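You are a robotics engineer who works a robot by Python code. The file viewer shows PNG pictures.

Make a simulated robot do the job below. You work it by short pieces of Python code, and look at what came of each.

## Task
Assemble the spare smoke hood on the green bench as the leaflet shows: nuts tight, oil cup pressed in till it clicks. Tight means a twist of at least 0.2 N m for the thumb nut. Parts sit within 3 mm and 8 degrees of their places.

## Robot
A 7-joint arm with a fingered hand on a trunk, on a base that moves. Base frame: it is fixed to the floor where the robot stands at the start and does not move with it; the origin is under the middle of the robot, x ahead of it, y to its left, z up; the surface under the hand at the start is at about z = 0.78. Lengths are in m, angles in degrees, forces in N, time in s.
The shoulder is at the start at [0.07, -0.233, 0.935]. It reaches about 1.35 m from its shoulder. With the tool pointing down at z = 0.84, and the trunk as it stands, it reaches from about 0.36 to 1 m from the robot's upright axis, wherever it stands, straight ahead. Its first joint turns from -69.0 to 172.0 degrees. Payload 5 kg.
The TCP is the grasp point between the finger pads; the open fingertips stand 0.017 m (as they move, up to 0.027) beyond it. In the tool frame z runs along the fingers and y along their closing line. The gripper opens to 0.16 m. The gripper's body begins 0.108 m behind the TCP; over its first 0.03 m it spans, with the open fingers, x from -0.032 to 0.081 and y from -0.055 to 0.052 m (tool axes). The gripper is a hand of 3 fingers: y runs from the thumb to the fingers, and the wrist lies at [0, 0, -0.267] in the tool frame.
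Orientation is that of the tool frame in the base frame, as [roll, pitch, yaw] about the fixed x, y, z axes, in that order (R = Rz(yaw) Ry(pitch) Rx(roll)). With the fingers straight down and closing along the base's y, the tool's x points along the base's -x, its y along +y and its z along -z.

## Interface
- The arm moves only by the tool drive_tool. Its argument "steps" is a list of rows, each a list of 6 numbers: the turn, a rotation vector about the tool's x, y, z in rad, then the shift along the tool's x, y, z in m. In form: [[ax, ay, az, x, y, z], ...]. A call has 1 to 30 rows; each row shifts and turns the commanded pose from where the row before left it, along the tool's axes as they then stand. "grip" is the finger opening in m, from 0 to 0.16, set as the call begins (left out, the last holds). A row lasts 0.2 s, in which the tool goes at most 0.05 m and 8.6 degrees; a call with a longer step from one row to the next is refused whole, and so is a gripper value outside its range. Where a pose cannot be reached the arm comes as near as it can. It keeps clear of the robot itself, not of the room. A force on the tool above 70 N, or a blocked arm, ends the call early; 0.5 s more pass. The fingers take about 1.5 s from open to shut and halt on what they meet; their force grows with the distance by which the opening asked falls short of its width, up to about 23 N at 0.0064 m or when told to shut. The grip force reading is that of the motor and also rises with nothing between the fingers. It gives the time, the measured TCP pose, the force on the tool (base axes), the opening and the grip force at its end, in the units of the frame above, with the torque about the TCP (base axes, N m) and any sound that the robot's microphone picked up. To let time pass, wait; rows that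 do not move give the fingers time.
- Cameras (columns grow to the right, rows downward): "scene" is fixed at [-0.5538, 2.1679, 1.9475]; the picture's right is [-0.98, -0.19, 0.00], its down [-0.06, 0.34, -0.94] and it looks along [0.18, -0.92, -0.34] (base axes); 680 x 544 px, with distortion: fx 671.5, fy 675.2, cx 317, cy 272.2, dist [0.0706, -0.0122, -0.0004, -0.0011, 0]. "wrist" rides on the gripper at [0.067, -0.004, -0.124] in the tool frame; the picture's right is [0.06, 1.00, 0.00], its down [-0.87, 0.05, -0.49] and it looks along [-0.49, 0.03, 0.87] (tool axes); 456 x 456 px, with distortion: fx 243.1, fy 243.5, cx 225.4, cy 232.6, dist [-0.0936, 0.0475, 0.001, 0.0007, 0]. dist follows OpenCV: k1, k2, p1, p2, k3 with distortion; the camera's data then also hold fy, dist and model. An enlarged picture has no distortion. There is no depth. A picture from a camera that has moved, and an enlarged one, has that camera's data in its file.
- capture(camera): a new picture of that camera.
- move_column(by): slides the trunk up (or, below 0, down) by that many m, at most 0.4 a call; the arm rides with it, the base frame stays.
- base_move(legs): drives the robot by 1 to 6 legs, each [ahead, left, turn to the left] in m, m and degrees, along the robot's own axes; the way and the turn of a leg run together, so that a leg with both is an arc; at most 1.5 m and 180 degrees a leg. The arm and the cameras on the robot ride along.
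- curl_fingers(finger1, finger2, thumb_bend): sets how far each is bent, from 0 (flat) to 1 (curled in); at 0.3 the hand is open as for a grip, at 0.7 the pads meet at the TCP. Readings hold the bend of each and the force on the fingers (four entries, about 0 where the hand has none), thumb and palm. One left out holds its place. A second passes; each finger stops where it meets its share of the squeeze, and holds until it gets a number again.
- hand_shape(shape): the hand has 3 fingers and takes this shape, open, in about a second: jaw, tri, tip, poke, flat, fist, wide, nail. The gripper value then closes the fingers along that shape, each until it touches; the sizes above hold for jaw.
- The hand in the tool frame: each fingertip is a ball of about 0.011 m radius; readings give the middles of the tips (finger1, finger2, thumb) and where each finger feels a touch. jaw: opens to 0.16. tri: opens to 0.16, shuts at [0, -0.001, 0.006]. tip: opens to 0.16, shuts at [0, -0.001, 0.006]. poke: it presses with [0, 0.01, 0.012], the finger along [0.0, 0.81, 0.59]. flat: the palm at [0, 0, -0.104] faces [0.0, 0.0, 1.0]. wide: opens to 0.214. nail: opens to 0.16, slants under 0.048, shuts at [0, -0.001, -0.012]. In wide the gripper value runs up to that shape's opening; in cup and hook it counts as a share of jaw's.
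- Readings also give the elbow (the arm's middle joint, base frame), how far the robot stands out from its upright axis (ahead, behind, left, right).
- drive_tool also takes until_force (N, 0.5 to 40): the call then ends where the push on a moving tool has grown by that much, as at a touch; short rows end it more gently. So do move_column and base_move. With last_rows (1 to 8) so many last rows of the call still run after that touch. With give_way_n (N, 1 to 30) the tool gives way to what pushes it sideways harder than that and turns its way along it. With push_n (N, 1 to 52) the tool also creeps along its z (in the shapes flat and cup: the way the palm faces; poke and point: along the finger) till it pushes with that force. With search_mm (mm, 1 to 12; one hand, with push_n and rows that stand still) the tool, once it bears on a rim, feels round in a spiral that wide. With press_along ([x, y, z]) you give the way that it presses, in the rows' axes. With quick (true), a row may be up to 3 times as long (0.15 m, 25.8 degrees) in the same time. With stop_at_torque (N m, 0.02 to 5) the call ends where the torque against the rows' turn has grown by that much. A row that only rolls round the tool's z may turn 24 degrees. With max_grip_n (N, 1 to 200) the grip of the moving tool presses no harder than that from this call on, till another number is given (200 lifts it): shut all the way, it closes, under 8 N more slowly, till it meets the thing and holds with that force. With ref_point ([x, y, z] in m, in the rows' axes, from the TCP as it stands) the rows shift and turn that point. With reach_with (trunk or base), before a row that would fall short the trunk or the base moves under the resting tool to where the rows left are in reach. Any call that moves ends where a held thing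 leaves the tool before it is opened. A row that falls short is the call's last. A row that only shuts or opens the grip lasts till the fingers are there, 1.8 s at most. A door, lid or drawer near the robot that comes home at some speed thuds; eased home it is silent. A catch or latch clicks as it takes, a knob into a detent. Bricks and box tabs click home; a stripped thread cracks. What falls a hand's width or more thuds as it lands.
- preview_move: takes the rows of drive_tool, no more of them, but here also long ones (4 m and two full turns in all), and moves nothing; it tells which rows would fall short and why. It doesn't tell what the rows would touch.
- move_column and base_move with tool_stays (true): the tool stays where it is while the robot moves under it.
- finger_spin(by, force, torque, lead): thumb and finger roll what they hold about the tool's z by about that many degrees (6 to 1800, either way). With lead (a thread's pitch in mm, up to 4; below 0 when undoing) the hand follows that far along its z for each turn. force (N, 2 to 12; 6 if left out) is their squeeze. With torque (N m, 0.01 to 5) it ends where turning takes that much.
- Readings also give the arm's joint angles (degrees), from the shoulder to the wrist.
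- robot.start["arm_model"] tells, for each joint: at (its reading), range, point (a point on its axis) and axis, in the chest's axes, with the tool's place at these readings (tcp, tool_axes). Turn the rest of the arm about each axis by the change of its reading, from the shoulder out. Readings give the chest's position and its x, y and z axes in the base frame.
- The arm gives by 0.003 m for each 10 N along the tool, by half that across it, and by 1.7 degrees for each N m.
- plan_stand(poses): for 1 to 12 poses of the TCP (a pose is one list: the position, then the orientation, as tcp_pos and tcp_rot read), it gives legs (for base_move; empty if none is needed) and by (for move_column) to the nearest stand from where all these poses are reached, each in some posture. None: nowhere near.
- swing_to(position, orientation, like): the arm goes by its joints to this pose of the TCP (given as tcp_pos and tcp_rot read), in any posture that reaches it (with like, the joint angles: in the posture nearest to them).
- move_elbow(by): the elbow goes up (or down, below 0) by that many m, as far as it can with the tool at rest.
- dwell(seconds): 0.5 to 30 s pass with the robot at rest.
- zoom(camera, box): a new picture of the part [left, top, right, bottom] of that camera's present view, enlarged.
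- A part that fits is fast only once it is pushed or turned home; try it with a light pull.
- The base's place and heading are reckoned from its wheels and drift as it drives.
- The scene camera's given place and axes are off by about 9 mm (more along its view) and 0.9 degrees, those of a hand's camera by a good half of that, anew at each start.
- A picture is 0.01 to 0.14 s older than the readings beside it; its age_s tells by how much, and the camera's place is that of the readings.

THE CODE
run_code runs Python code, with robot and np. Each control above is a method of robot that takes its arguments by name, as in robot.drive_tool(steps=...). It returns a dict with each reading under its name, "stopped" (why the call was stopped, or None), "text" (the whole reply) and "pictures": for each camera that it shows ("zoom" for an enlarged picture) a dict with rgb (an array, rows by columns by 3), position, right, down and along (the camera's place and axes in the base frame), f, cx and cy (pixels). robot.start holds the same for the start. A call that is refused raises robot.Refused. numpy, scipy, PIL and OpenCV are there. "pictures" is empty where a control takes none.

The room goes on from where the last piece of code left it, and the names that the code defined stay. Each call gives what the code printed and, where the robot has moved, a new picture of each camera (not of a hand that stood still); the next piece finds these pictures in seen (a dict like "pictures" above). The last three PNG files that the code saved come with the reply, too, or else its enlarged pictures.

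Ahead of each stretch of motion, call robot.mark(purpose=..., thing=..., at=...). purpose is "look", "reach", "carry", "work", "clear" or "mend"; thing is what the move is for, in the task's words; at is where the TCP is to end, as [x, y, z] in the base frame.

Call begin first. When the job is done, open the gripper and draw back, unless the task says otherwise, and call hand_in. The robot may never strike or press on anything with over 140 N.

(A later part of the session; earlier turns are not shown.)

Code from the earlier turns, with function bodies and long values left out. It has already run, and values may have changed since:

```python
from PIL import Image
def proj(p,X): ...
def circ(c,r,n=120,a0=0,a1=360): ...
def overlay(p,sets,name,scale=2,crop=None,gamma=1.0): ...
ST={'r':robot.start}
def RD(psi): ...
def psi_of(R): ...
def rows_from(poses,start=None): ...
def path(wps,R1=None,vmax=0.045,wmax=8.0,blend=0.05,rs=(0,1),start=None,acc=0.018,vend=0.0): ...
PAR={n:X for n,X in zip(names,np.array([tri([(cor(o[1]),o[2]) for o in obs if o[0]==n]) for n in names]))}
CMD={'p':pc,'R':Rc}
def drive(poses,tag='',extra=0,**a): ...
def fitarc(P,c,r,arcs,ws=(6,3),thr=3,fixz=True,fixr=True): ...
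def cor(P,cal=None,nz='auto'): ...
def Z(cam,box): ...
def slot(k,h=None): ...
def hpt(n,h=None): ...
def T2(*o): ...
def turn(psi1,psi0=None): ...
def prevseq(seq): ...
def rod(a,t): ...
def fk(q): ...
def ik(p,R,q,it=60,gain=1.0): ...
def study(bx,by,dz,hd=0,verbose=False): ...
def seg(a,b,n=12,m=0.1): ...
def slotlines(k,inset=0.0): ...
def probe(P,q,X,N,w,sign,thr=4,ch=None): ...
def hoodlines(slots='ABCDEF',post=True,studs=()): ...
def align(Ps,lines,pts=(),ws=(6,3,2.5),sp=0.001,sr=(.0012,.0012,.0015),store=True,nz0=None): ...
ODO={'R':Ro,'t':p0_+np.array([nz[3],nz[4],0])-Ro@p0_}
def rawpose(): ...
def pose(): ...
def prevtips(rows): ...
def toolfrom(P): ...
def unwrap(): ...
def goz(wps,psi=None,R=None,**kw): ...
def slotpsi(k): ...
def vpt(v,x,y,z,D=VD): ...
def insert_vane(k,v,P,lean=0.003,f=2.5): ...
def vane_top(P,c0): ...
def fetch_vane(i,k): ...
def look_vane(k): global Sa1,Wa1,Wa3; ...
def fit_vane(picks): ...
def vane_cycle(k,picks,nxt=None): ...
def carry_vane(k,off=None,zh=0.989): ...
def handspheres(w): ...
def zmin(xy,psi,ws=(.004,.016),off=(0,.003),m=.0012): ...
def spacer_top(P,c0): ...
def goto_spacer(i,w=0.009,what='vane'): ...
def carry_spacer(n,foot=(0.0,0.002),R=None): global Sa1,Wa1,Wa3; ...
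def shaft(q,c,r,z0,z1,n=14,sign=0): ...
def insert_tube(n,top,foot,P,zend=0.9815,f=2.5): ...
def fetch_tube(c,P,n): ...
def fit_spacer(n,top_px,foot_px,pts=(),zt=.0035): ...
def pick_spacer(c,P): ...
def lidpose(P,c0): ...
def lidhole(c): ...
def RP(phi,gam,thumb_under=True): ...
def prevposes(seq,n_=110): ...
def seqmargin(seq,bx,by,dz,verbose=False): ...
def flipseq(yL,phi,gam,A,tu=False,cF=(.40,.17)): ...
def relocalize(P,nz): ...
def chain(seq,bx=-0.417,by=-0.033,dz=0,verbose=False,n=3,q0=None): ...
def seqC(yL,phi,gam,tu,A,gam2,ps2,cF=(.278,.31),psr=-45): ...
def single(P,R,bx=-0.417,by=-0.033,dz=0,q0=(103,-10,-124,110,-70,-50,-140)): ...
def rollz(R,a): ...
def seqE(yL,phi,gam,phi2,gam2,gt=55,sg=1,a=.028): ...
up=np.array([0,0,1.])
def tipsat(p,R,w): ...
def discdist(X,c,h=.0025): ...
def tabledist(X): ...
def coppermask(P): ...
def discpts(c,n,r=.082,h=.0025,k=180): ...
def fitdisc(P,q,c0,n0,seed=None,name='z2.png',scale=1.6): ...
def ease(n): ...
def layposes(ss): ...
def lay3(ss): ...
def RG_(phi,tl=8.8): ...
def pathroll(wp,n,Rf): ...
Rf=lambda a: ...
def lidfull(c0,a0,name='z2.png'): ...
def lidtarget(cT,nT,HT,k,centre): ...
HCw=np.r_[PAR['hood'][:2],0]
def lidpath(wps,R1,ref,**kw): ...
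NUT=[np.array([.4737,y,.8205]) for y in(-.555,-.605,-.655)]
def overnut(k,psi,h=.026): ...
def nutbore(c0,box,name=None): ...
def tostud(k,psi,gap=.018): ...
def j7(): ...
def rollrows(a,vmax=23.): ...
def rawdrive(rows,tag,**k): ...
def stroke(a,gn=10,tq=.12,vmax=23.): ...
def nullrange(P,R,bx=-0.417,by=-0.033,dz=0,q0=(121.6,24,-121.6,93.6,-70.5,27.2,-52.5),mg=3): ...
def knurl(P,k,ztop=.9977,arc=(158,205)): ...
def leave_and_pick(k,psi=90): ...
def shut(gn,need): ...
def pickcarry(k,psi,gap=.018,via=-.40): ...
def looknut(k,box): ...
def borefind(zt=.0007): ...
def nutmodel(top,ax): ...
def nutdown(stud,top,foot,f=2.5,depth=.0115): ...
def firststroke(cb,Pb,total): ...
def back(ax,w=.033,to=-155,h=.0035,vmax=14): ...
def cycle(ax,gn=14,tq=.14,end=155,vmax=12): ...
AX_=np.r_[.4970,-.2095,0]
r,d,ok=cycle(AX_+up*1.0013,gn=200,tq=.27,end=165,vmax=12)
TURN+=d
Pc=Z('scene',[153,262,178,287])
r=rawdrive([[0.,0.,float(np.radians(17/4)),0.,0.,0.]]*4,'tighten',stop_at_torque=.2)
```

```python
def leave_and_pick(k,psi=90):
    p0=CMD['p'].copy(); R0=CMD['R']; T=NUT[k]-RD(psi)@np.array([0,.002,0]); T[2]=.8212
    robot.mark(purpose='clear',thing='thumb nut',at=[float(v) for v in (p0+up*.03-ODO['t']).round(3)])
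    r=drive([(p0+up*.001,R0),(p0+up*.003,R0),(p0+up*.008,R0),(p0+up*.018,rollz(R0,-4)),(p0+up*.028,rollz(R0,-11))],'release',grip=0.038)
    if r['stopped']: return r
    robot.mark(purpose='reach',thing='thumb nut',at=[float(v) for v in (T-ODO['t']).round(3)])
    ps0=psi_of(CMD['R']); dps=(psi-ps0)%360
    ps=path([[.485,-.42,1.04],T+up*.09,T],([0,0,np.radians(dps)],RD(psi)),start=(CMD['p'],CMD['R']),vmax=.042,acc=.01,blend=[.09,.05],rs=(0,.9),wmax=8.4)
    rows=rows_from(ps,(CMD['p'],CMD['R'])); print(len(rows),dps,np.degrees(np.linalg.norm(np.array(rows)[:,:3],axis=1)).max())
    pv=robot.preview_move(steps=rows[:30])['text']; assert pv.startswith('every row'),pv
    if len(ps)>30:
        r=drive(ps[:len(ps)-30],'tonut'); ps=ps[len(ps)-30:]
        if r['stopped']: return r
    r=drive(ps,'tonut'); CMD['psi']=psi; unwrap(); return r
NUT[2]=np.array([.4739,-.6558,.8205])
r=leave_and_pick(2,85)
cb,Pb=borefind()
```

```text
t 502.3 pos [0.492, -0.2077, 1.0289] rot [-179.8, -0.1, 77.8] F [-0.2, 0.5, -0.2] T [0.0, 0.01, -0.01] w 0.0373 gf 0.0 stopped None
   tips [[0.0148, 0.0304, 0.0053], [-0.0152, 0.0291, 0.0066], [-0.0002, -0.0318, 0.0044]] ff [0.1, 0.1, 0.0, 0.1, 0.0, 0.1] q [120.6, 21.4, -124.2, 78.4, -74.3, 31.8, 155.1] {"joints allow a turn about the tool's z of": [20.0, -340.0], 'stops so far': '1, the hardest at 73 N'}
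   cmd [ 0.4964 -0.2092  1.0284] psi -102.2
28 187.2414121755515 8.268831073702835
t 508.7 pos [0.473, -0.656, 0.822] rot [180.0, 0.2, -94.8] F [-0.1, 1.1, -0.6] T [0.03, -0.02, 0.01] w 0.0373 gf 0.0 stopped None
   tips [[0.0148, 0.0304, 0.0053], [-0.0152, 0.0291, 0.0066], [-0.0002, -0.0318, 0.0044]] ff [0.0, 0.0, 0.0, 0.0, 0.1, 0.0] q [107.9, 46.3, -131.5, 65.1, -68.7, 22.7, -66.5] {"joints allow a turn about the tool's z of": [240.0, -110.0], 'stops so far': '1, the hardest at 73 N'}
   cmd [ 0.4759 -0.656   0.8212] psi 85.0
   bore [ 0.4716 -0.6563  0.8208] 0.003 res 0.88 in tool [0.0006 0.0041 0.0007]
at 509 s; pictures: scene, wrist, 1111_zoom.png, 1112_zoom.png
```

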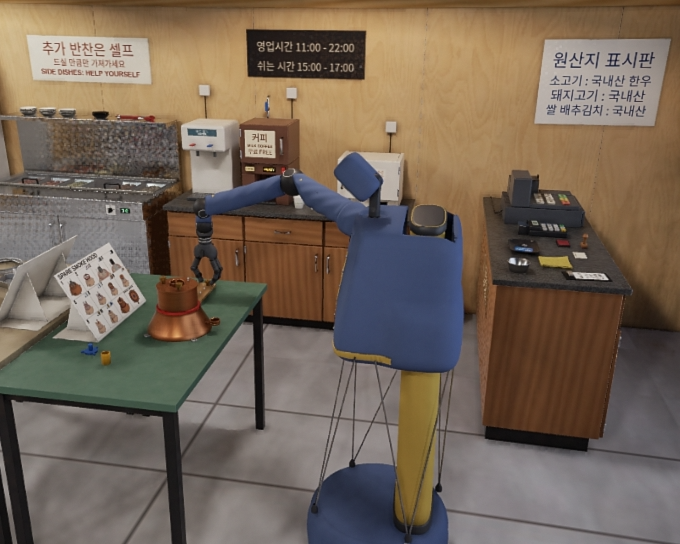

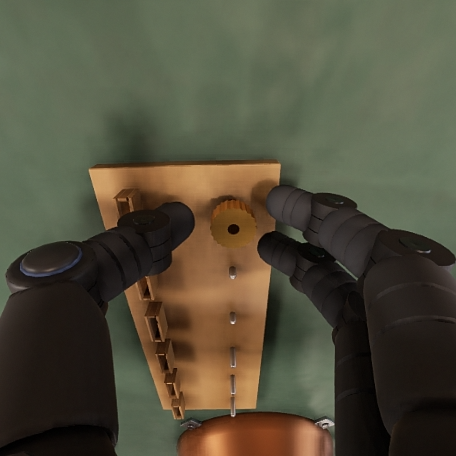

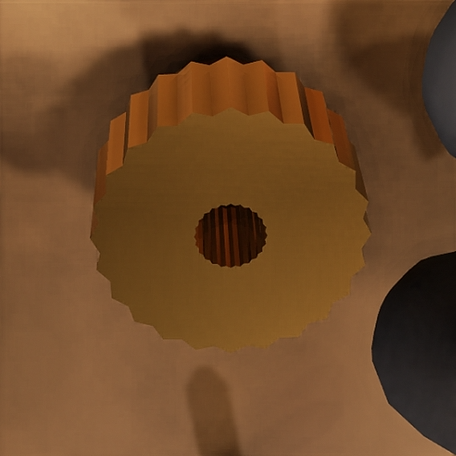

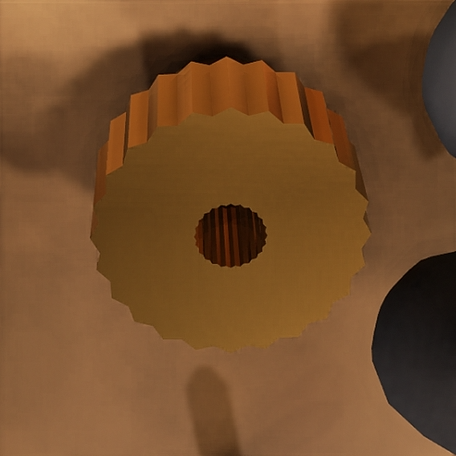

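```python
r=pickcarry('s240',210,gap=.021,via=-.45)
if r:
    cb,Pb=borefind()
    Pz=Z('wrist',[195,175,275,255]); overlay(cor(Pz),nutmodel(cb,up)+[circ(hpt('s240'),.002,30)],'z2.png',2,gamma=.8)
    u,v=proj(cor(seen['scene']),cb-up*.02)[0]; Pc=Z('scene',[u-12,v-12,u+12,v+12]); overlay(cor(Pc),nutmodel(cb,up)+[circ(hpt('s240'),.002,30)],'z3.png',3,crop=[240,150,440,420],gamma=.6)
```

```text
close t 510.0 pos [0.4729, -0.6561, 0.8221] rot [180.0, 0.2, -94.8] F [0.2, 0.3, -0.4] T [-0.04, 0.0, 0.04] w 0.0159 ff [1.2, 1.4, 0.0, 0.1, 2.1, 0.0] q [-68.7, 22.7, -66.5] stopped None {'mean force': [-0.2, 0.12, 0.13], "joints allow a turn about the tool's z of": [240.0, -110.0], 'stops so far': '1, the hardest at 73 N'}
wait t 510.6 pos [0.4745, -0.6552, 0.8215] rot [179.9, 0.3, -94.8] F [-1.0, 1.1, 0.2] T [0.0, 0.03, 0.0] w 0.0153 ff [2.7, 4.8, 0.0, 0.0, 7.3, 0.1] q [-68.7, 22.8, -66.6] stopped None {'mean force': [0.14, 0.32, -0.3], "joints allow a turn about the tool's z of": [240.0, -110.0], 'stops so far': '1, the hardest at 73 N'}
t 515.6 pos [0.4038, -0.2573, 1.0351] rot [-179.8, 0.1, 30.5] F [0.4, 0.6, -0.5] T [-0.01, 0.01, 0.02] w 0.0146 gf 10.1 stopped None
   tips [[0.0145, 0.0172, 0.006], [-0.0145, 0.019, 0.0071], [-0.0005, -0.0191, 0.0051]] ff [4.3, 5.4, 0.1, 0.0, 8.9, 0.1] q [129.1, 29.0, -130.5, 95.6, -67.7, 31.4, -149.6] {'touch': [[0.008, 0.0109, 0.0065], [-0.0085, 0.0133, 0.0055], [-0.0016, -0.0098, 0.0045]], "joints allow a turn about the tool's z of": [320.0, -30.0], 'stops so far': '1, the hardest at 73 N'}
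   cmd [ 0.4082 -0.2578  1.0345] psi -150.0
   bore [ 0.4085 -0.2609  1.034 ] 0.0033 res 0.34 in tool [-0.0007  0.003   0.0007]
at 516 s; pictures: scene, wrist, z2.png, z3.png
```

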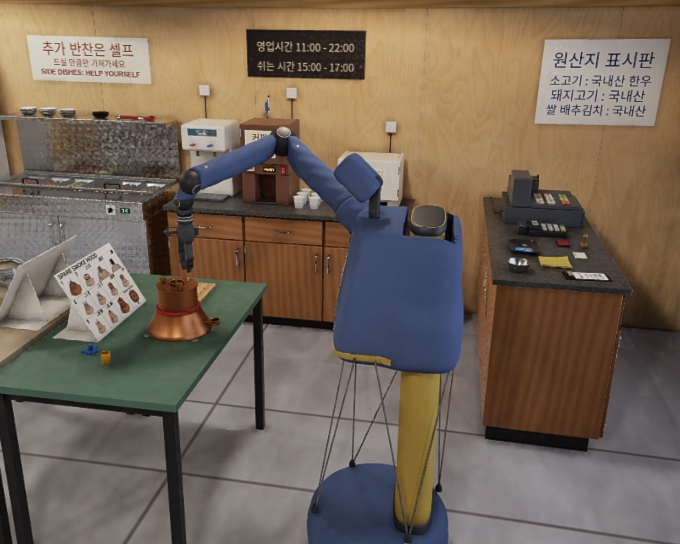

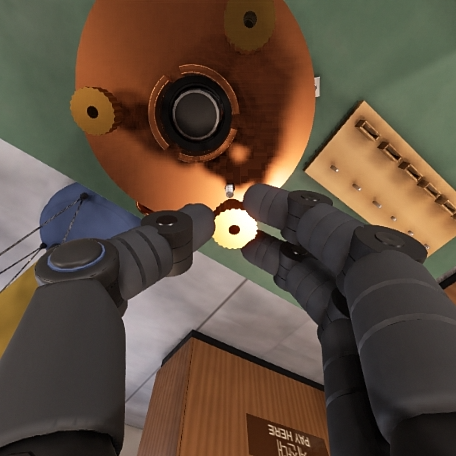

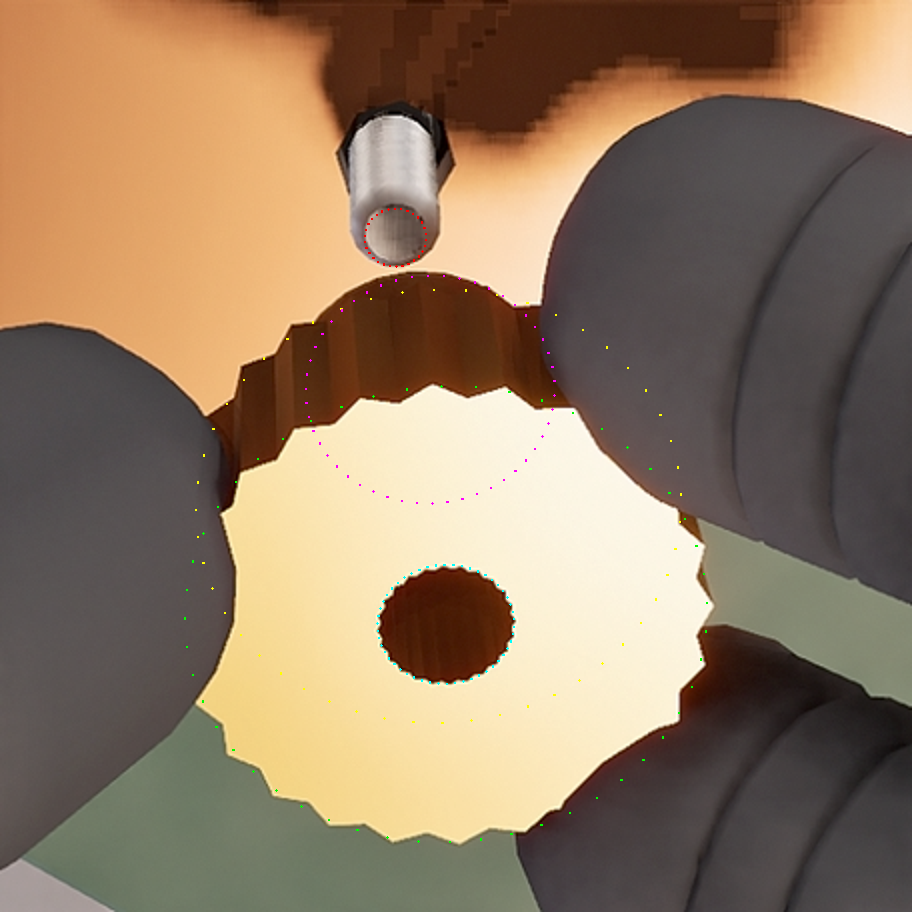

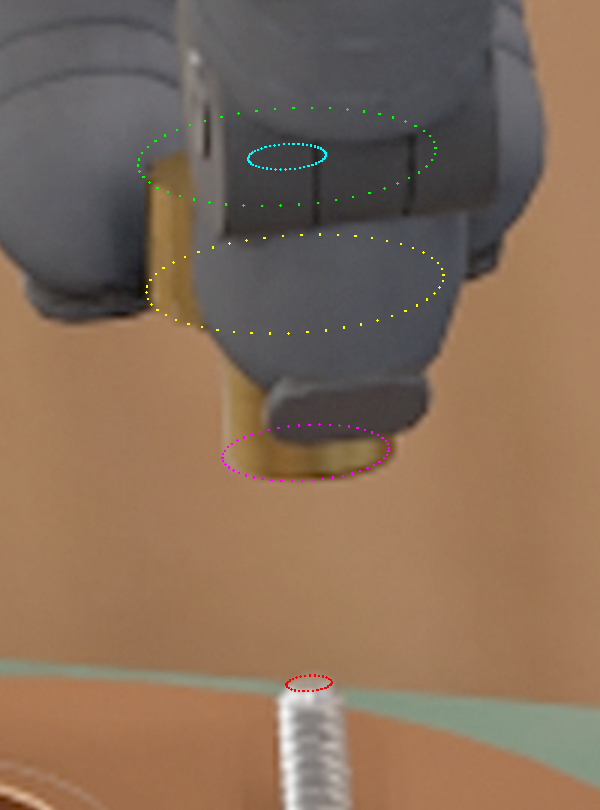

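```python
r=nutdown(hpt('s240'),cb,cb+[-.0003,.0005,-.028])
cb2,Pb2=borefind()
if cb2[2]<1.0035:
    robot.mark(purpose='work',thing='thumb nut',at=[0.404,-0.258,1.001])
    r,ax=firststroke(cb2,Pb2,305); TURN=305; print(ax)
    cb3,Pb3=borefind(.001)
u,v=proj(cor(seen['scene']),np.r_[hpt('s240')[:2],.99])[0]; BOX3=[u-12,v-12,u+12,v+12]
Pc=Z('scene',BOX3); overlay(cor(Pc),nutmodel(np.r_[hpt('s240')[:2],1.001],up),'z3.png',1.5,gamma=.6)
```

```text
corr [ 0.0005  0.0017 -0.0212] [-0.0003  0.0005 -0.    ]
t 518.3 pos [0.4043, -0.2553, 1.0033] rot [-179.9, 0.1, 30.4] F [-0.1, 0.3, -1.0] T [-0.01, 0.01, -0.02] w 0.0146 gf 10.2 stopped stopped in row 9: the force on the tool changed by as much as was asked; the commanded pose now lies on the row's line, as far along as the tool got
   tips [[0.0152, 0.0159, 0.0061], [-0.0142, 0.018, 0.0061], [-0.0005, -0.0191, 0.0051]] ff [4.7, 6.0, 0.0, 0.0, 9.6, 0.0] q [127.1, 29.1, -131.0, 96.3, -65.7, 29.2, -148.4] {'touch': [[0.0095, 0.0096, 0.0061], [-0.0089, 0.0131, 0.0065], [-0.0023, -0.0099, 0.0051]], "joints allow a turn about the tool's z of": [320.0, -30.0], 'stops so far': '1, the hardest at 73 N', 'stopped in row 9': "the force on the tool changed by as much as was asked; the commanded pose now lies on the row's line, as far along as the tool got"}
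   cmd [ 0.4079 -0.2559  1.0026] psi -149.9
   depth 0.0107
   bore [ 0.4086 -0.2585  1.002 ] 0.0034 res 0.42 in tool [-0.0005  0.0023  0.0007]
turn t 522.5 pos [0.4072, -0.2602, 1.0022] rot [180.0, -0.1, -118.2] F [0.7, -2.4, -2.3] T [0.01, -0.05, 0.02] w 0.0133 ff [6.1, 4.6, 0.0, 0.0, 8.5, 0.1] q [-74.1, 25.4, -3.1] stopped None {"joints allow a turn about the tool's z of": [170.0, -170.0], 'stops so far': '1, the hardest at 73 N'}
   q [122.2, 31.9, -122.3, 94.7, -74.1, 25.4, -3.1]
turn t 527.0 pos [0.4031, -0.2564, 1.0021] rot [-179.8, 0.0, 85.1] F [1.5, -2.8, -1.8] T [-0.06, -0.03, 0.01] w 0.0128 ff [5.3, 6.3, 0.1, 0.0, 7.4, 0.0] q [-75.9, 24.3, 153.6] stopped None {"joints allow a turn about the tool's z of": [20.0, -330.0], 'stops so far': '1, the hardest at 73 N'}
   q [120.9, 32.7, -119.9, 95.1, -75.9, 24.3, 153.6]
[ 0.40864856 -0.258064    1.00261513]
   bore [ 0.4091 -0.2577  1.0014] 0.0034 res 0.41 in tool [0.     0.0023 0.001 ]
at 527 s; pictures: scene, wrist, z3.png
```

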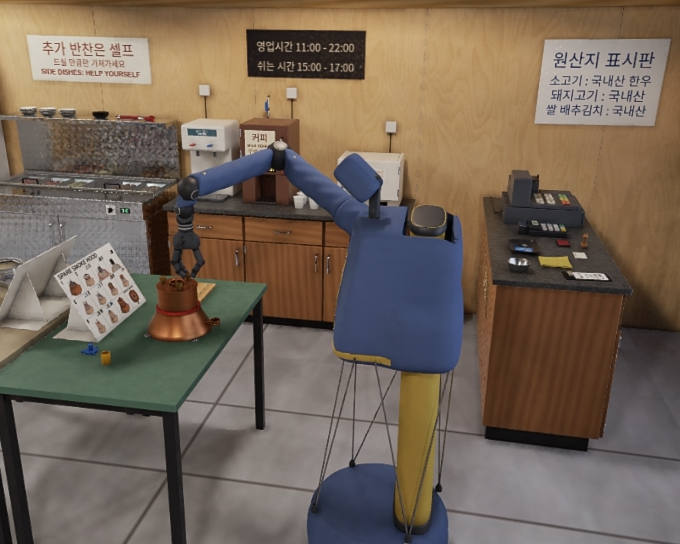

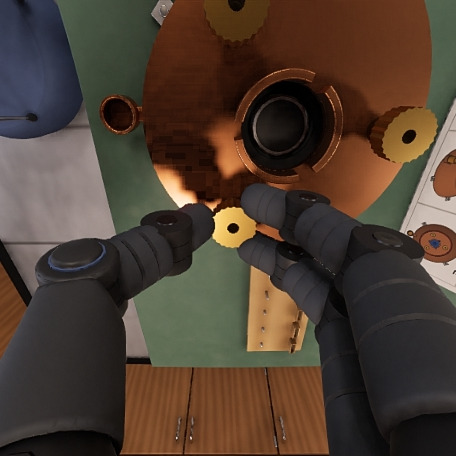

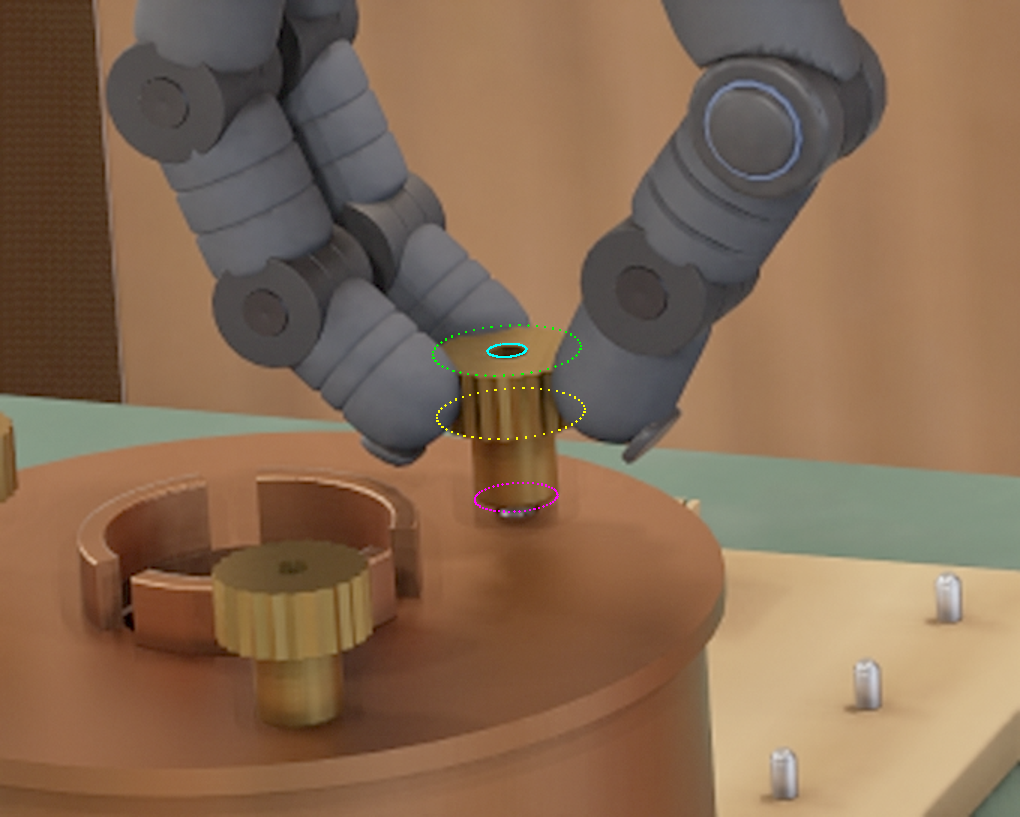

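```python
AX_=np.r_[.4088,-.2582,0]
for z in (1.0025,1.002,1.0016):
    r,d,ok=cycle(AX_+up*z,end=158); TURN+=d; print('TURN',round(TURN))
    if not ok: break
if ok:
    r,d,ok=cycle(AX_+up*1.0013,gn=200,tq=.30,end=165,vmax=12); TURN+=d; print('TURN',round(TURN))
Pc=Z('scene',BOX3); overlay(cor(Pc),nutmodel(np.r_[hpt('s240')[:2],1.0018-TURN/360e3],up),'z3.png',1.5,gamma=.6)
```

```text
back t 532.5 pos [0.4043, -0.2569, 1.0035] rot [-179.6, 0.2, 34.0] F [-1.0, 0.6, 0.2] T [-0.01, 0.01, -0.01] w 0.0339 ff [0.0, 0.0, 0.0, 0.0, 0.0, 0.0] q [-66.3, 29.5, -152.6] stopped None {"joints allow a turn about the tool's z of": [330.0, -20.0], 'stops so far': '1, the hardest at 73 N'}
   q [127.0, 29.3, -130.6, 96.0, -66.3, 29.5, -152.6]
close t 534.0 pos [0.4043, -0.2575, 1.0026] rot [-179.6, 0.1, 33.8] F [0.3, -0.5, 0.3] T [-0.02, 0.0, 0.04] w 0.0158 ff [1.9, 1.7, 0.0, 0.0, 2.6, 0.0] q [-66.3, 29.4, -152.5] stopped None {'mean force': [0.15, -0.27, -0.07], "joints allow a turn about the tool's z of": [330.0, -20.0], 'stops so far': '1, the hardest at 73 N'}
turn t 539.9 pos [0.4054, -0.2581, 1.0022] rot [-179.9, 0.2, 83.2] F [-0.4, -3.3, -0.3] T [-0.02, -0.03, 0.01] w 0.0155 ff [5.5, 9.2, 0.0, 0.1, 10.9, 0.0] q [-75.5, 24.4, 155.5] stopped None {"joints allow a turn about the tool's z of": [20.0, -330.0], 'stops so far': '1, the hardest at 73 N'}
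   q [121.2, 32.3, -120.6, 94.9, -75.5, 24.4, 155.5]
TURN 615
back t 545.6 pos [0.4053, -0.2566, 1.0029] rot [-179.9, -0.1, 34.0] F [0.0, 0.5, -0.4] T [0.03, -0.03, -0.02] w 0.032 ff [0.0, 0.0, 0.0, 0.1, 0.0, 0.0] q [-66.5, 28.7, -152.4] stopped None {"joints allow a turn about the tool's z of": [330.0, -20.0], 'stops so far': '1, the hardest at 73 N'}
   q [126.7, 29.6, -130.2, 96.2, -66.5, 28.7, -152.4]
close t 546.9 pos [0.4054, -0.2567, 1.0032] rot [-179.9, -0.2, 33.9] F [1.5, -0.7, -1.0] T [-0.03, -0.03, 0.0] w 0.0162 ff [1.1, 1.2, 0.1, 0.0, 1.3, 0.0] q [-66.5, 28.7, -152.3] stopped None {'mean force': [-0.11, -0.09, 0.3], "joints allow a turn about the tool's z of": [330.0, -20.0], 'stops so far': '1, the hardest at 73 N'}
turn t 552.7 pos [0.405, -0.2571, 1.0026] rot [-179.7, -0.1, 83.7] F [-0.7, 1.2, 0.7] T [0.02, 0.0, 0.02] w 0.0136 ff [6.0, 6.8, 0.0, 0.0, 10.0, 0.1] q [-75.5, 24.5, 154.9] stopped None {"joints allow a turn about the tool's z of": [20.0, -330.0], 'stops so far': '1, the hardest at 73 N'}
   q [121.1, 32.6, -120.3, 94.8, -75.5, 24.5, 154.9]
TURN 926
back t 558.4 pos [0.4057, -0.2568, 1.0031] rot [-179.6, 0.1, 33.8] F [-0.2, 0.7, -0.2] T [-0.02, 0.0, 0.02] w 0.0326 ff [0.1, 0.1, 0.0, 0.0, 0.0, 0.0] q [-66.4, 29.2, -152.4] stopped None {"joints allow a turn about the tool's z of": [330.0, -20.0], 'stops so far': '1, the hardest at 73 N'}
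   q [126.8, 29.4, -130.4, 96.0, -66.4, 29.2, -152.4]
close t 559.7 pos [0.4057, -0.257, 1.0034] rot [-179.8, 0.0, 33.8] F [0.0, -0.4, -0.6] T [0.0, 0.02, 0.02] w 0.014 ff [1.9, 2.4, 0.0, 0.1, 3.7, 0.1] q [-66.4, 29.2, -152.3] stopped None {'mean force': [-0.14, 0.25, 0.56], "joints allow a turn about the tool's z of": [330.0, -20.0], 'stops so far': '1, the hardest at 73 N'}
turn t 565.6 pos [0.4052, -0.2569, 1.0026] rot [-179.8, -0.1, 83.3] F [0.8, -1.3, 0.4] T [-0.03, 0.0, 0.03] w 0.0134 ff [6.0, 8.1, 0.0, 0.1, 10.2, 0.1] q [-75.5, 24.5, 155.3] stopped None {"joints allow a turn about the tool's z of": [20.0, -330.0], 'stops so far': '1, the hardest at 73 N'}
   q [121.0, 32.6, -120.2, 94.8, -75.5, 24.5, 155.3]
TURN 1236
back t 571.2 pos [0.4053, -0.2563, 1.0026] rot [-179.8, 0.2, 33.5] F [0.0, 0.5, 0.2] T [0.01, 0.0, 0.02] w 0.0325 ff [0.0, 0.1, 0.0, 0.0, 0.0, 0.0] q [-65.9, 29.4, -151.9] stopped None {"joints allow a turn about the tool's z of": [330.0, -20.0], 'stops so far': '1, the hardest at 73 N'}
   q [127.1, 29.0, -131.1, 96.1, -65.9, 29.4, -151.9]
close t 572.5 pos [0.4053, -0.2561, 1.0031] rot [-179.9, 0.2, 33.5] F [-0.1, -0.4, 0.9] T [0.01, -0.01, 0.01] w 0.0157 ff [1.4, 0.2, 0.0, 0.0, 0.9, 0.1] q [-65.9, 29.4, -151.7] stopped None {'mean force': [-0.1, 0.05, 0.24], "joints allow a turn about the tool's z of": [330.0, -20.0], 'stops so far': '1, the hardest at 73 N'}
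turn t 578.9 pos [0.4024, -0.2576, 1.0015] rot [-179.6, -0.3, 109.7] F [-1.4, -0.9, 0.5] T [0.01, -0.02, 0.17] w 0.0132 ff [14.3, 12.0, 0.0, 0.1, 21.6, 0.1] q [-73.6, 25.8, 129.4] stopped stopped in row 25: the torque grew by the amount asked; the commanded pose is now the measured one {"joints allow a turn about the tool's z of": [40.0, -310.0], 'stops so far': '1, the hardest at 73 N', 'stopped in row 25': 'the torque grew by the amount asked; the commanded pose is now the measured one'}
   q [122.4, 31.9, -122.7, 95.1, -73.6, 25.8, 129.4]
TURN 1520
at 579 s; pictures: scene, wrist, z3.png
```

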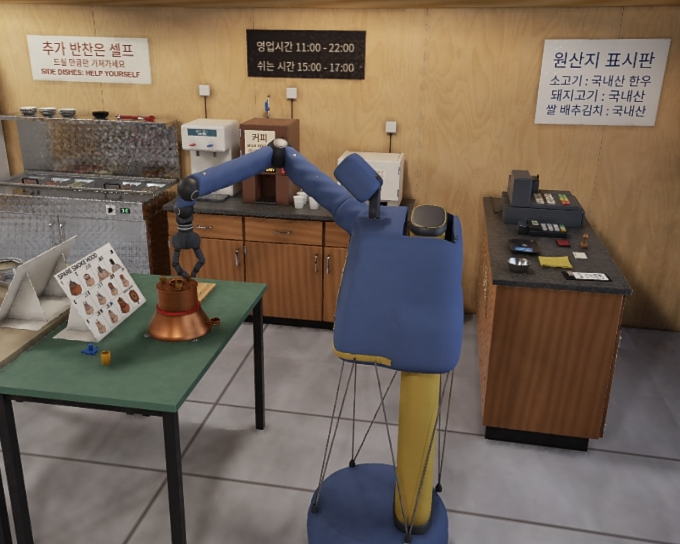

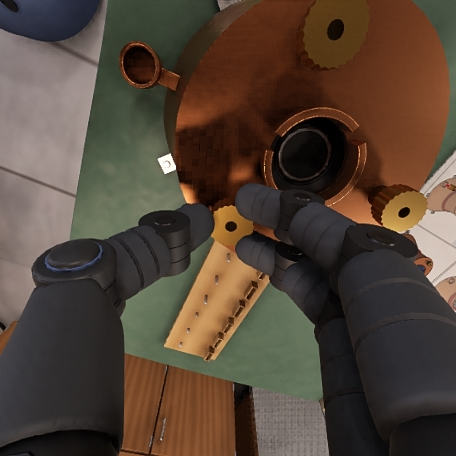

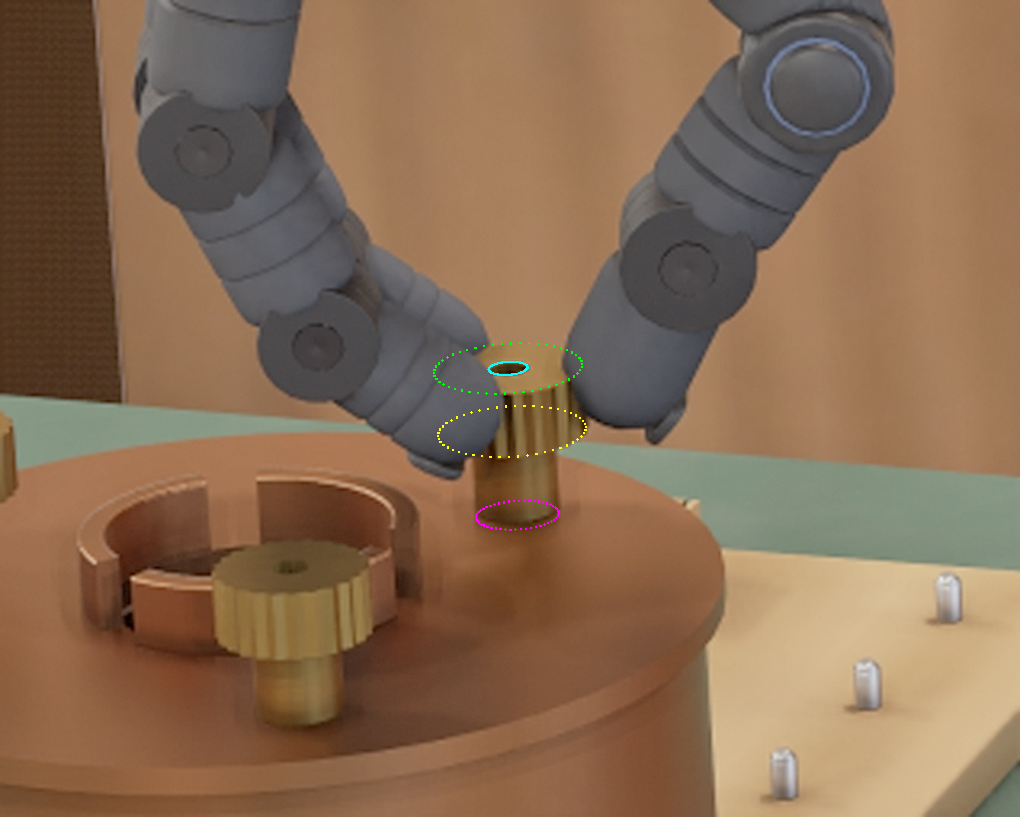

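```python
r=rawdrive([[0.,0.,float(np.radians(15/4)),0.,0.,0.]]*4,'tighten',stop_at_torque=.28); print(r['joint angles'])
Pq=Z('wrist',[100,20,200,120]); Image.fromarray((255*(Pq['rgb']/255.)**.7).astype(np.uint8)).resize((800,800),Image.BICUBIC).save('z2.png')
u,v=proj(cor(seen['scene']),np.array([.29,-.207,.84]))[0]; Pch=Z('scene',[u-14,v-12,u+14,v+12]); Image.fromarray((255*(Pch['rgb']/255.)**.7).astype(np.uint8)).resize((1020,818),Image.BICUBIC).save('z3.png')
```

```text
tighten t 580.4 pos [0.4039, -0.2568, 1.0008] rot [-179.5, -0.3, 95.0] F [-3.3, 6.2, -1.0] T [0.03, 0.02, 0.28] w 0.0133 ff [19.3, 13.2, 0.1, 0.0, 20.8, 0.0] q [-75.5, 24.9, 143.5] stopped None {"joints allow a turn about the tool's z of": [30.0, -320.0], 'stops so far': '1, the hardest at 73 N'}
[121.0, 32.5, -120.4, 94.7, -75.5, 24.9, 143.5]
at 580 s; pictures: scene, wrist, z2.png, z3.png
```

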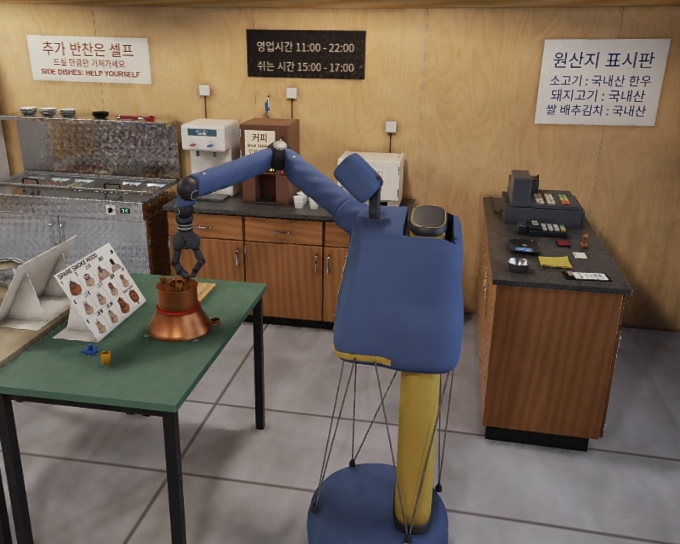

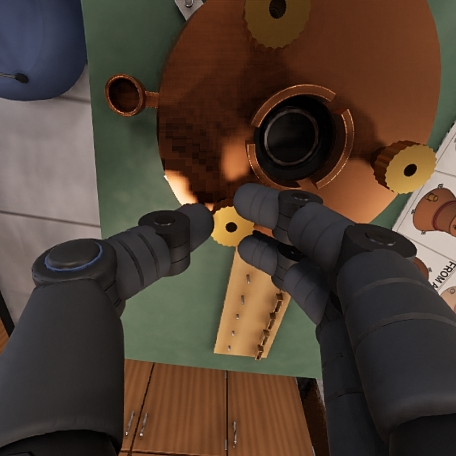

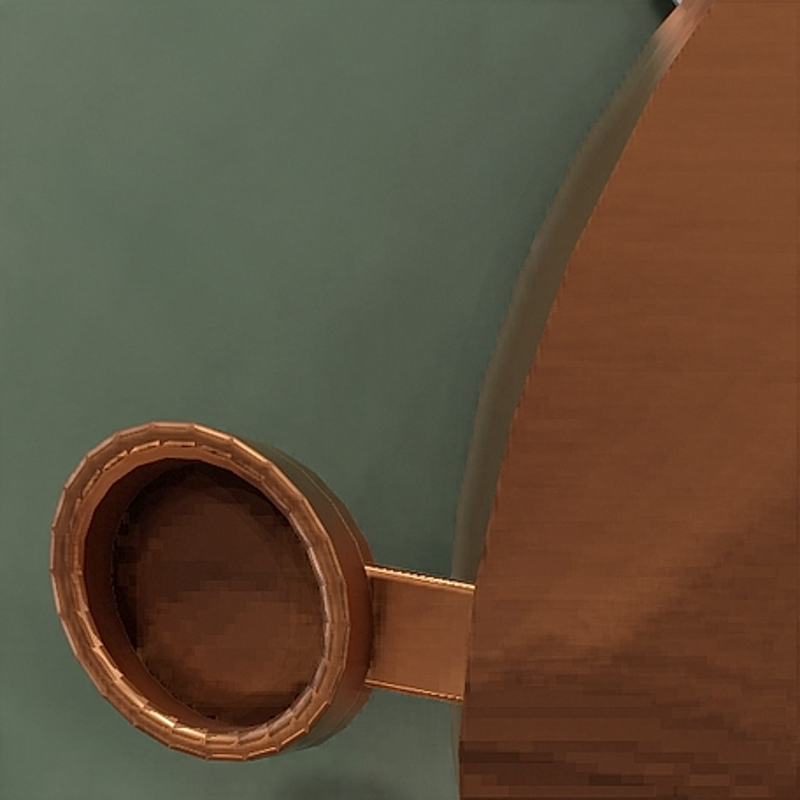

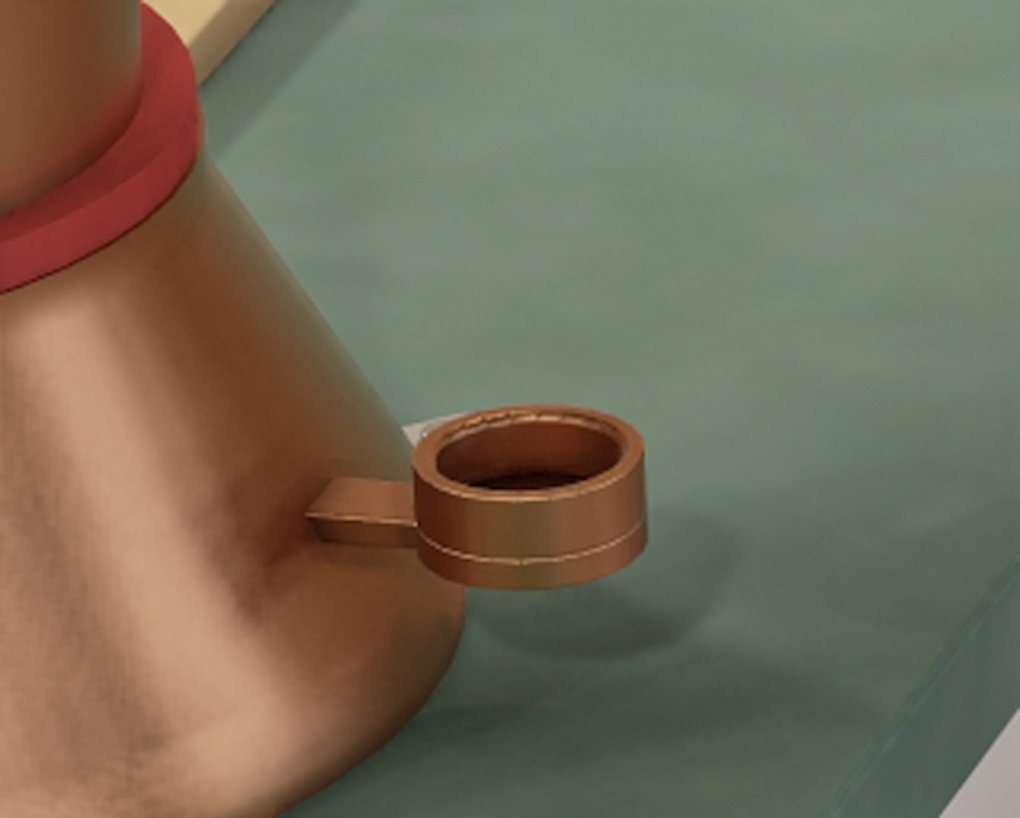

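```python
r=ST['r']; print(r['touch'],r['fingertips'],CMD['p'])
p,R=pose(); X=np.array(r['fingertips'])@R.T+p; print(X.round(4),np.linalg.norm(X[:,:2]-HCw[:2],axis=1).round(4))
Pc=Z('scene',BOX3); Image.fromarray((255*(Pc['rgb']/255.)**.6).astype(np.uint8)).crop([150,150,500,420]).resize((1050,810),Image.BICUBIC).save('z3.png')
cb3,Pb3=borefind(.0032); print(knurl(Pb3,'s240'))
```

```text
[[0.0084, 0.009, 0.0044], [-0.0108, 0.0104, 0.0061], [-0.0011, -0.0103, 0.0053]] [[0.0153, 0.0124, 0.0049], [-0.0155, 0.0169, 0.0065], [-0.0007, -0.0199, 0.0053]] [ 0.40738365 -0.25861592  1.00068489]
[[ 0.4188 -0.241   0.9959]
 [ 0.4258 -0.2713  0.9941]
 [ 0.3879 -0.2596  0.9957]] [0.0376 0.0635 0.0717]
   bore [ 0.4085 -0.2584  0.9984] 0.0033 res 0.38 in tool [-0.0006  0.0014  0.0032]
([(np.float64(11.0), np.float64(14.7)), (np.float64(3.6), np.float64(5.2)), (np.float64(5.7), np.float64(12.6))], np.float64(-85.2))
at 580 s; pictures: z3.png
```

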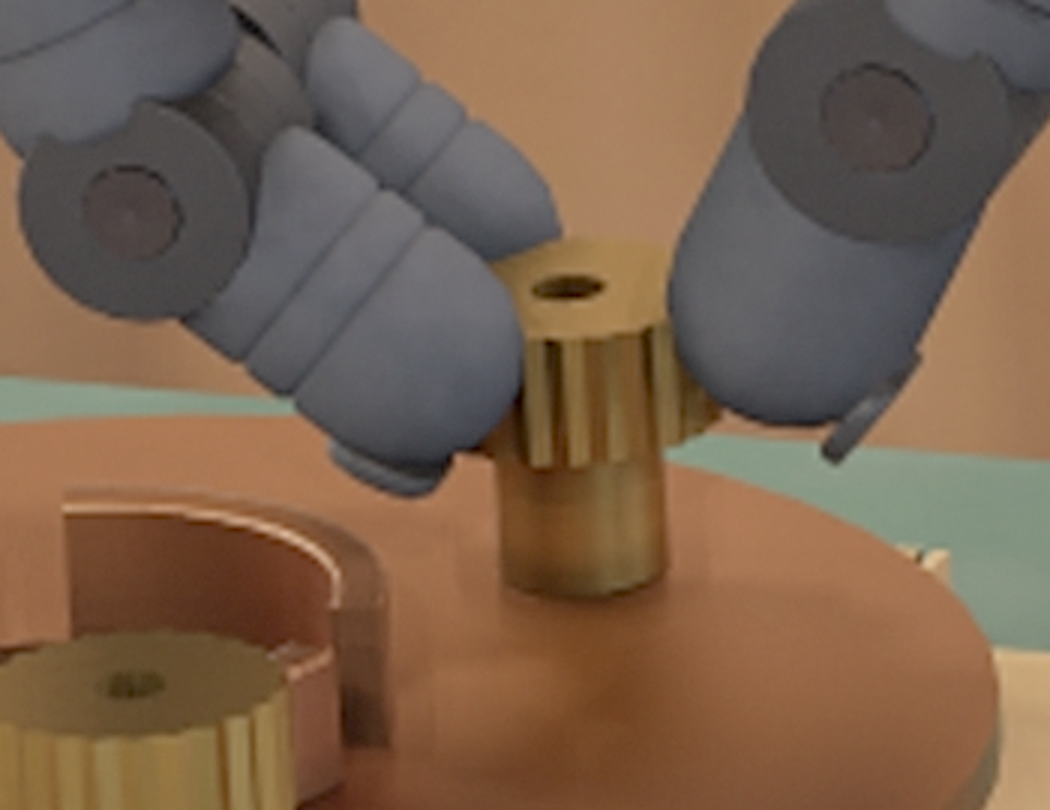

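```python
R0=RD(psi_of(CMD['R'])); p0=CMD['p'].copy(); tgt=np.r_[.4086,-.2582,p0[2]]
rows=rows_from([(p0+(tgt-p0)*min(1,(i+1)/2),rollz(R0,2.5*(i+1))) for i in range(4)],(CMD['p'],CMD['R']))
r=rawdrive(rows,'tighten',stop_at_torque=.2); print(r['joint angles'])
cb3,Pb3=borefind(.0032); print(knurl(Pb3,'s240'))
```

```text
tighten t 581.5 pos [0.4041, -0.2557, 1.0017] rot [-179.7, -0.1, 84.8] F [-1.8, 9.0, 0.3] T [-0.05, 0.05, 0.23] w 0.013 ff [15.7, 14.7, 0.0, 0.0, 19.1, 0.1] q [-76.0, 24.4, 153.7] stopped None {"joints allow a turn about the tool's z of": [20.0, -330.0], 'stops so far': '1, the hardest at 73 N'}
[120.6, 32.6, -119.6, 94.7, -76.0, 24.4, 153.7]
   bore [ 0.4088 -0.2589  0.9986] 0.0033 res 0.32 in tool [-0.0022  0.0009  0.0032]
([(np.float64(11.2), np.float64(17.4)), (np.float64(3.7), np.float64(4.5)), (np.float64(1.2), np.float64(15.2))], np.float64(-95.4))
at 582 s; pictures: scene, wrist, 1253_zoom.png, 1254_zoom.png
```

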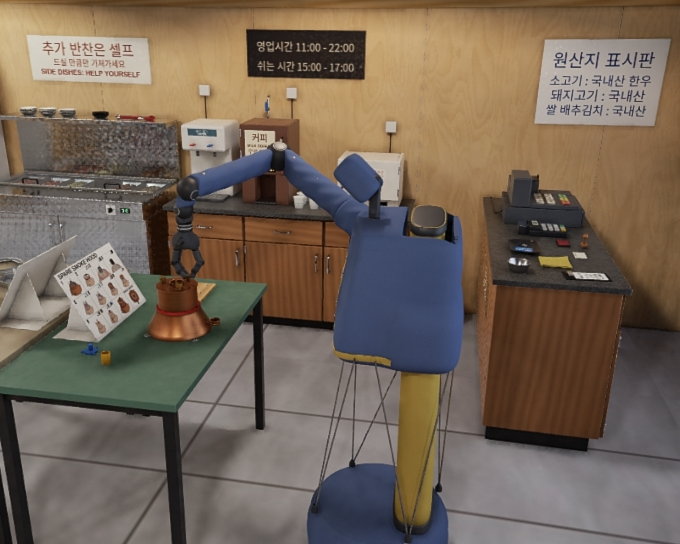

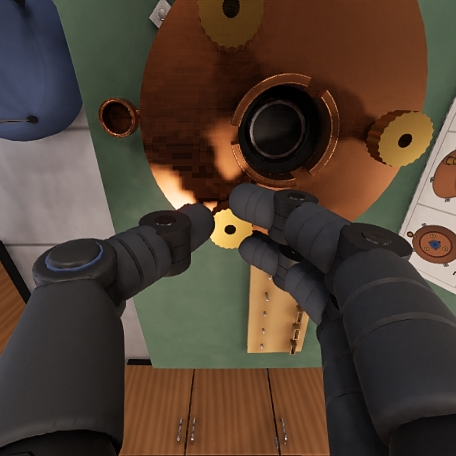

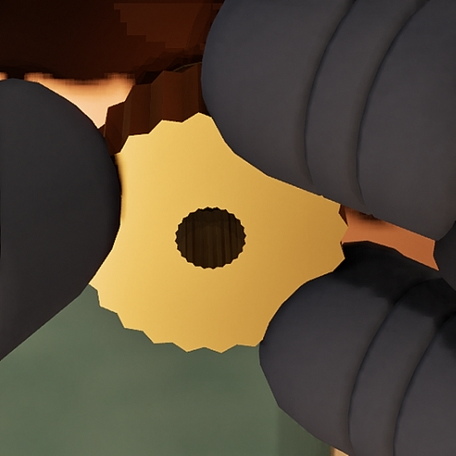

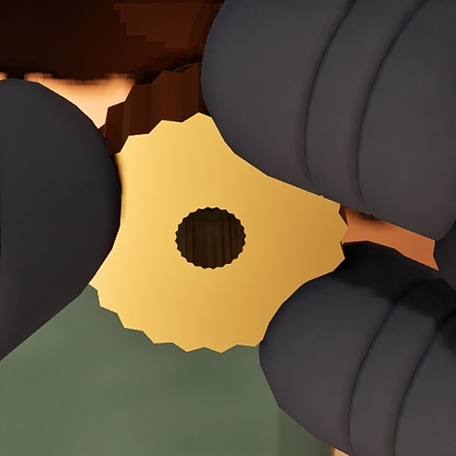

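```python
ch,res=T2((Pq,213,590,800/456),(Pch,529,450,1.5))[:2] if isinstance(T2((Pq,213,590,800/456),(Pch,529,450,1.5)),tuple) else (T2((Pq,213,590,800/456),(Pch,529,450,1.5)),None)
print(ch,res)
c1,r1,e1,m1=fitarc(Pq,ch,.0205,[(0,360)],ws=(10,4),fixr=False); print(c1,r1,m1)
overlay(cor(Pq),[e1,circ(c1,r1),circ(c1,.0163)],'z2.png',1.7,gamma=.7); overlay(cor(Pch),[circ(c1,r1),circ(c1,.0163),circ(c1-up*.012,r1),circ(c1-up*.017,r1)],'z3.png',1.5,gamma=.7)
print(PAR['cup'],PAR['cap'])
for bx,by in[(-.217,-.033),(-.217,.05),(-.27,0.),(-.17,0)]:
    o=[]
    for P,psi in[([.5881,.1285,.82],0),([.5881,.1285,.95],0),([.29,-.207,.86],0),([.29,-.207,.95],0),([.6858,.056,.81],0),([.6858,.056,.95],0),([.4387,-.209,1.0],60),([.4387,-.209,1.06],60)]:
        o.append(single(P,RD(psi),bx,by,0,q0=(115,15,-120,100,-65,20,50)))
    print(bx,by,o)
```

```text
[ 0.28731352 -0.20547701  0.83237163] None
[ 0.28694019 -0.20589378  0.83237163] 0.020043217104775638 0.4432136728324617
[0.58849522 0.12823061 0.82233744] [0.68627623 0.05608772 0.81388147]
-0.217 -0.033 [(22, 5), (22, 5), (5, 4), (4, 4), (21, 5), (19, 5), (19, 5), (18, 5)]
-0.217 0.05 [(23, 5), (22, 5), (4, 4), (3, 4), (21, 5), (19, 5), (15, 5), (14, 5)]
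-0.27 0.0 [(21, 5), (21, 5), (11, 4), (10, 4), (19, 5), (17, 5), (18, 5), (16, 5)]
-0.17 0 [(23, 5), (23, 5), (-2, 4), (-3, 4), (22, 5), (21, 5), (17, 4), (17, 5)]
at 582 s; pictures: z2.png, z3.png
```

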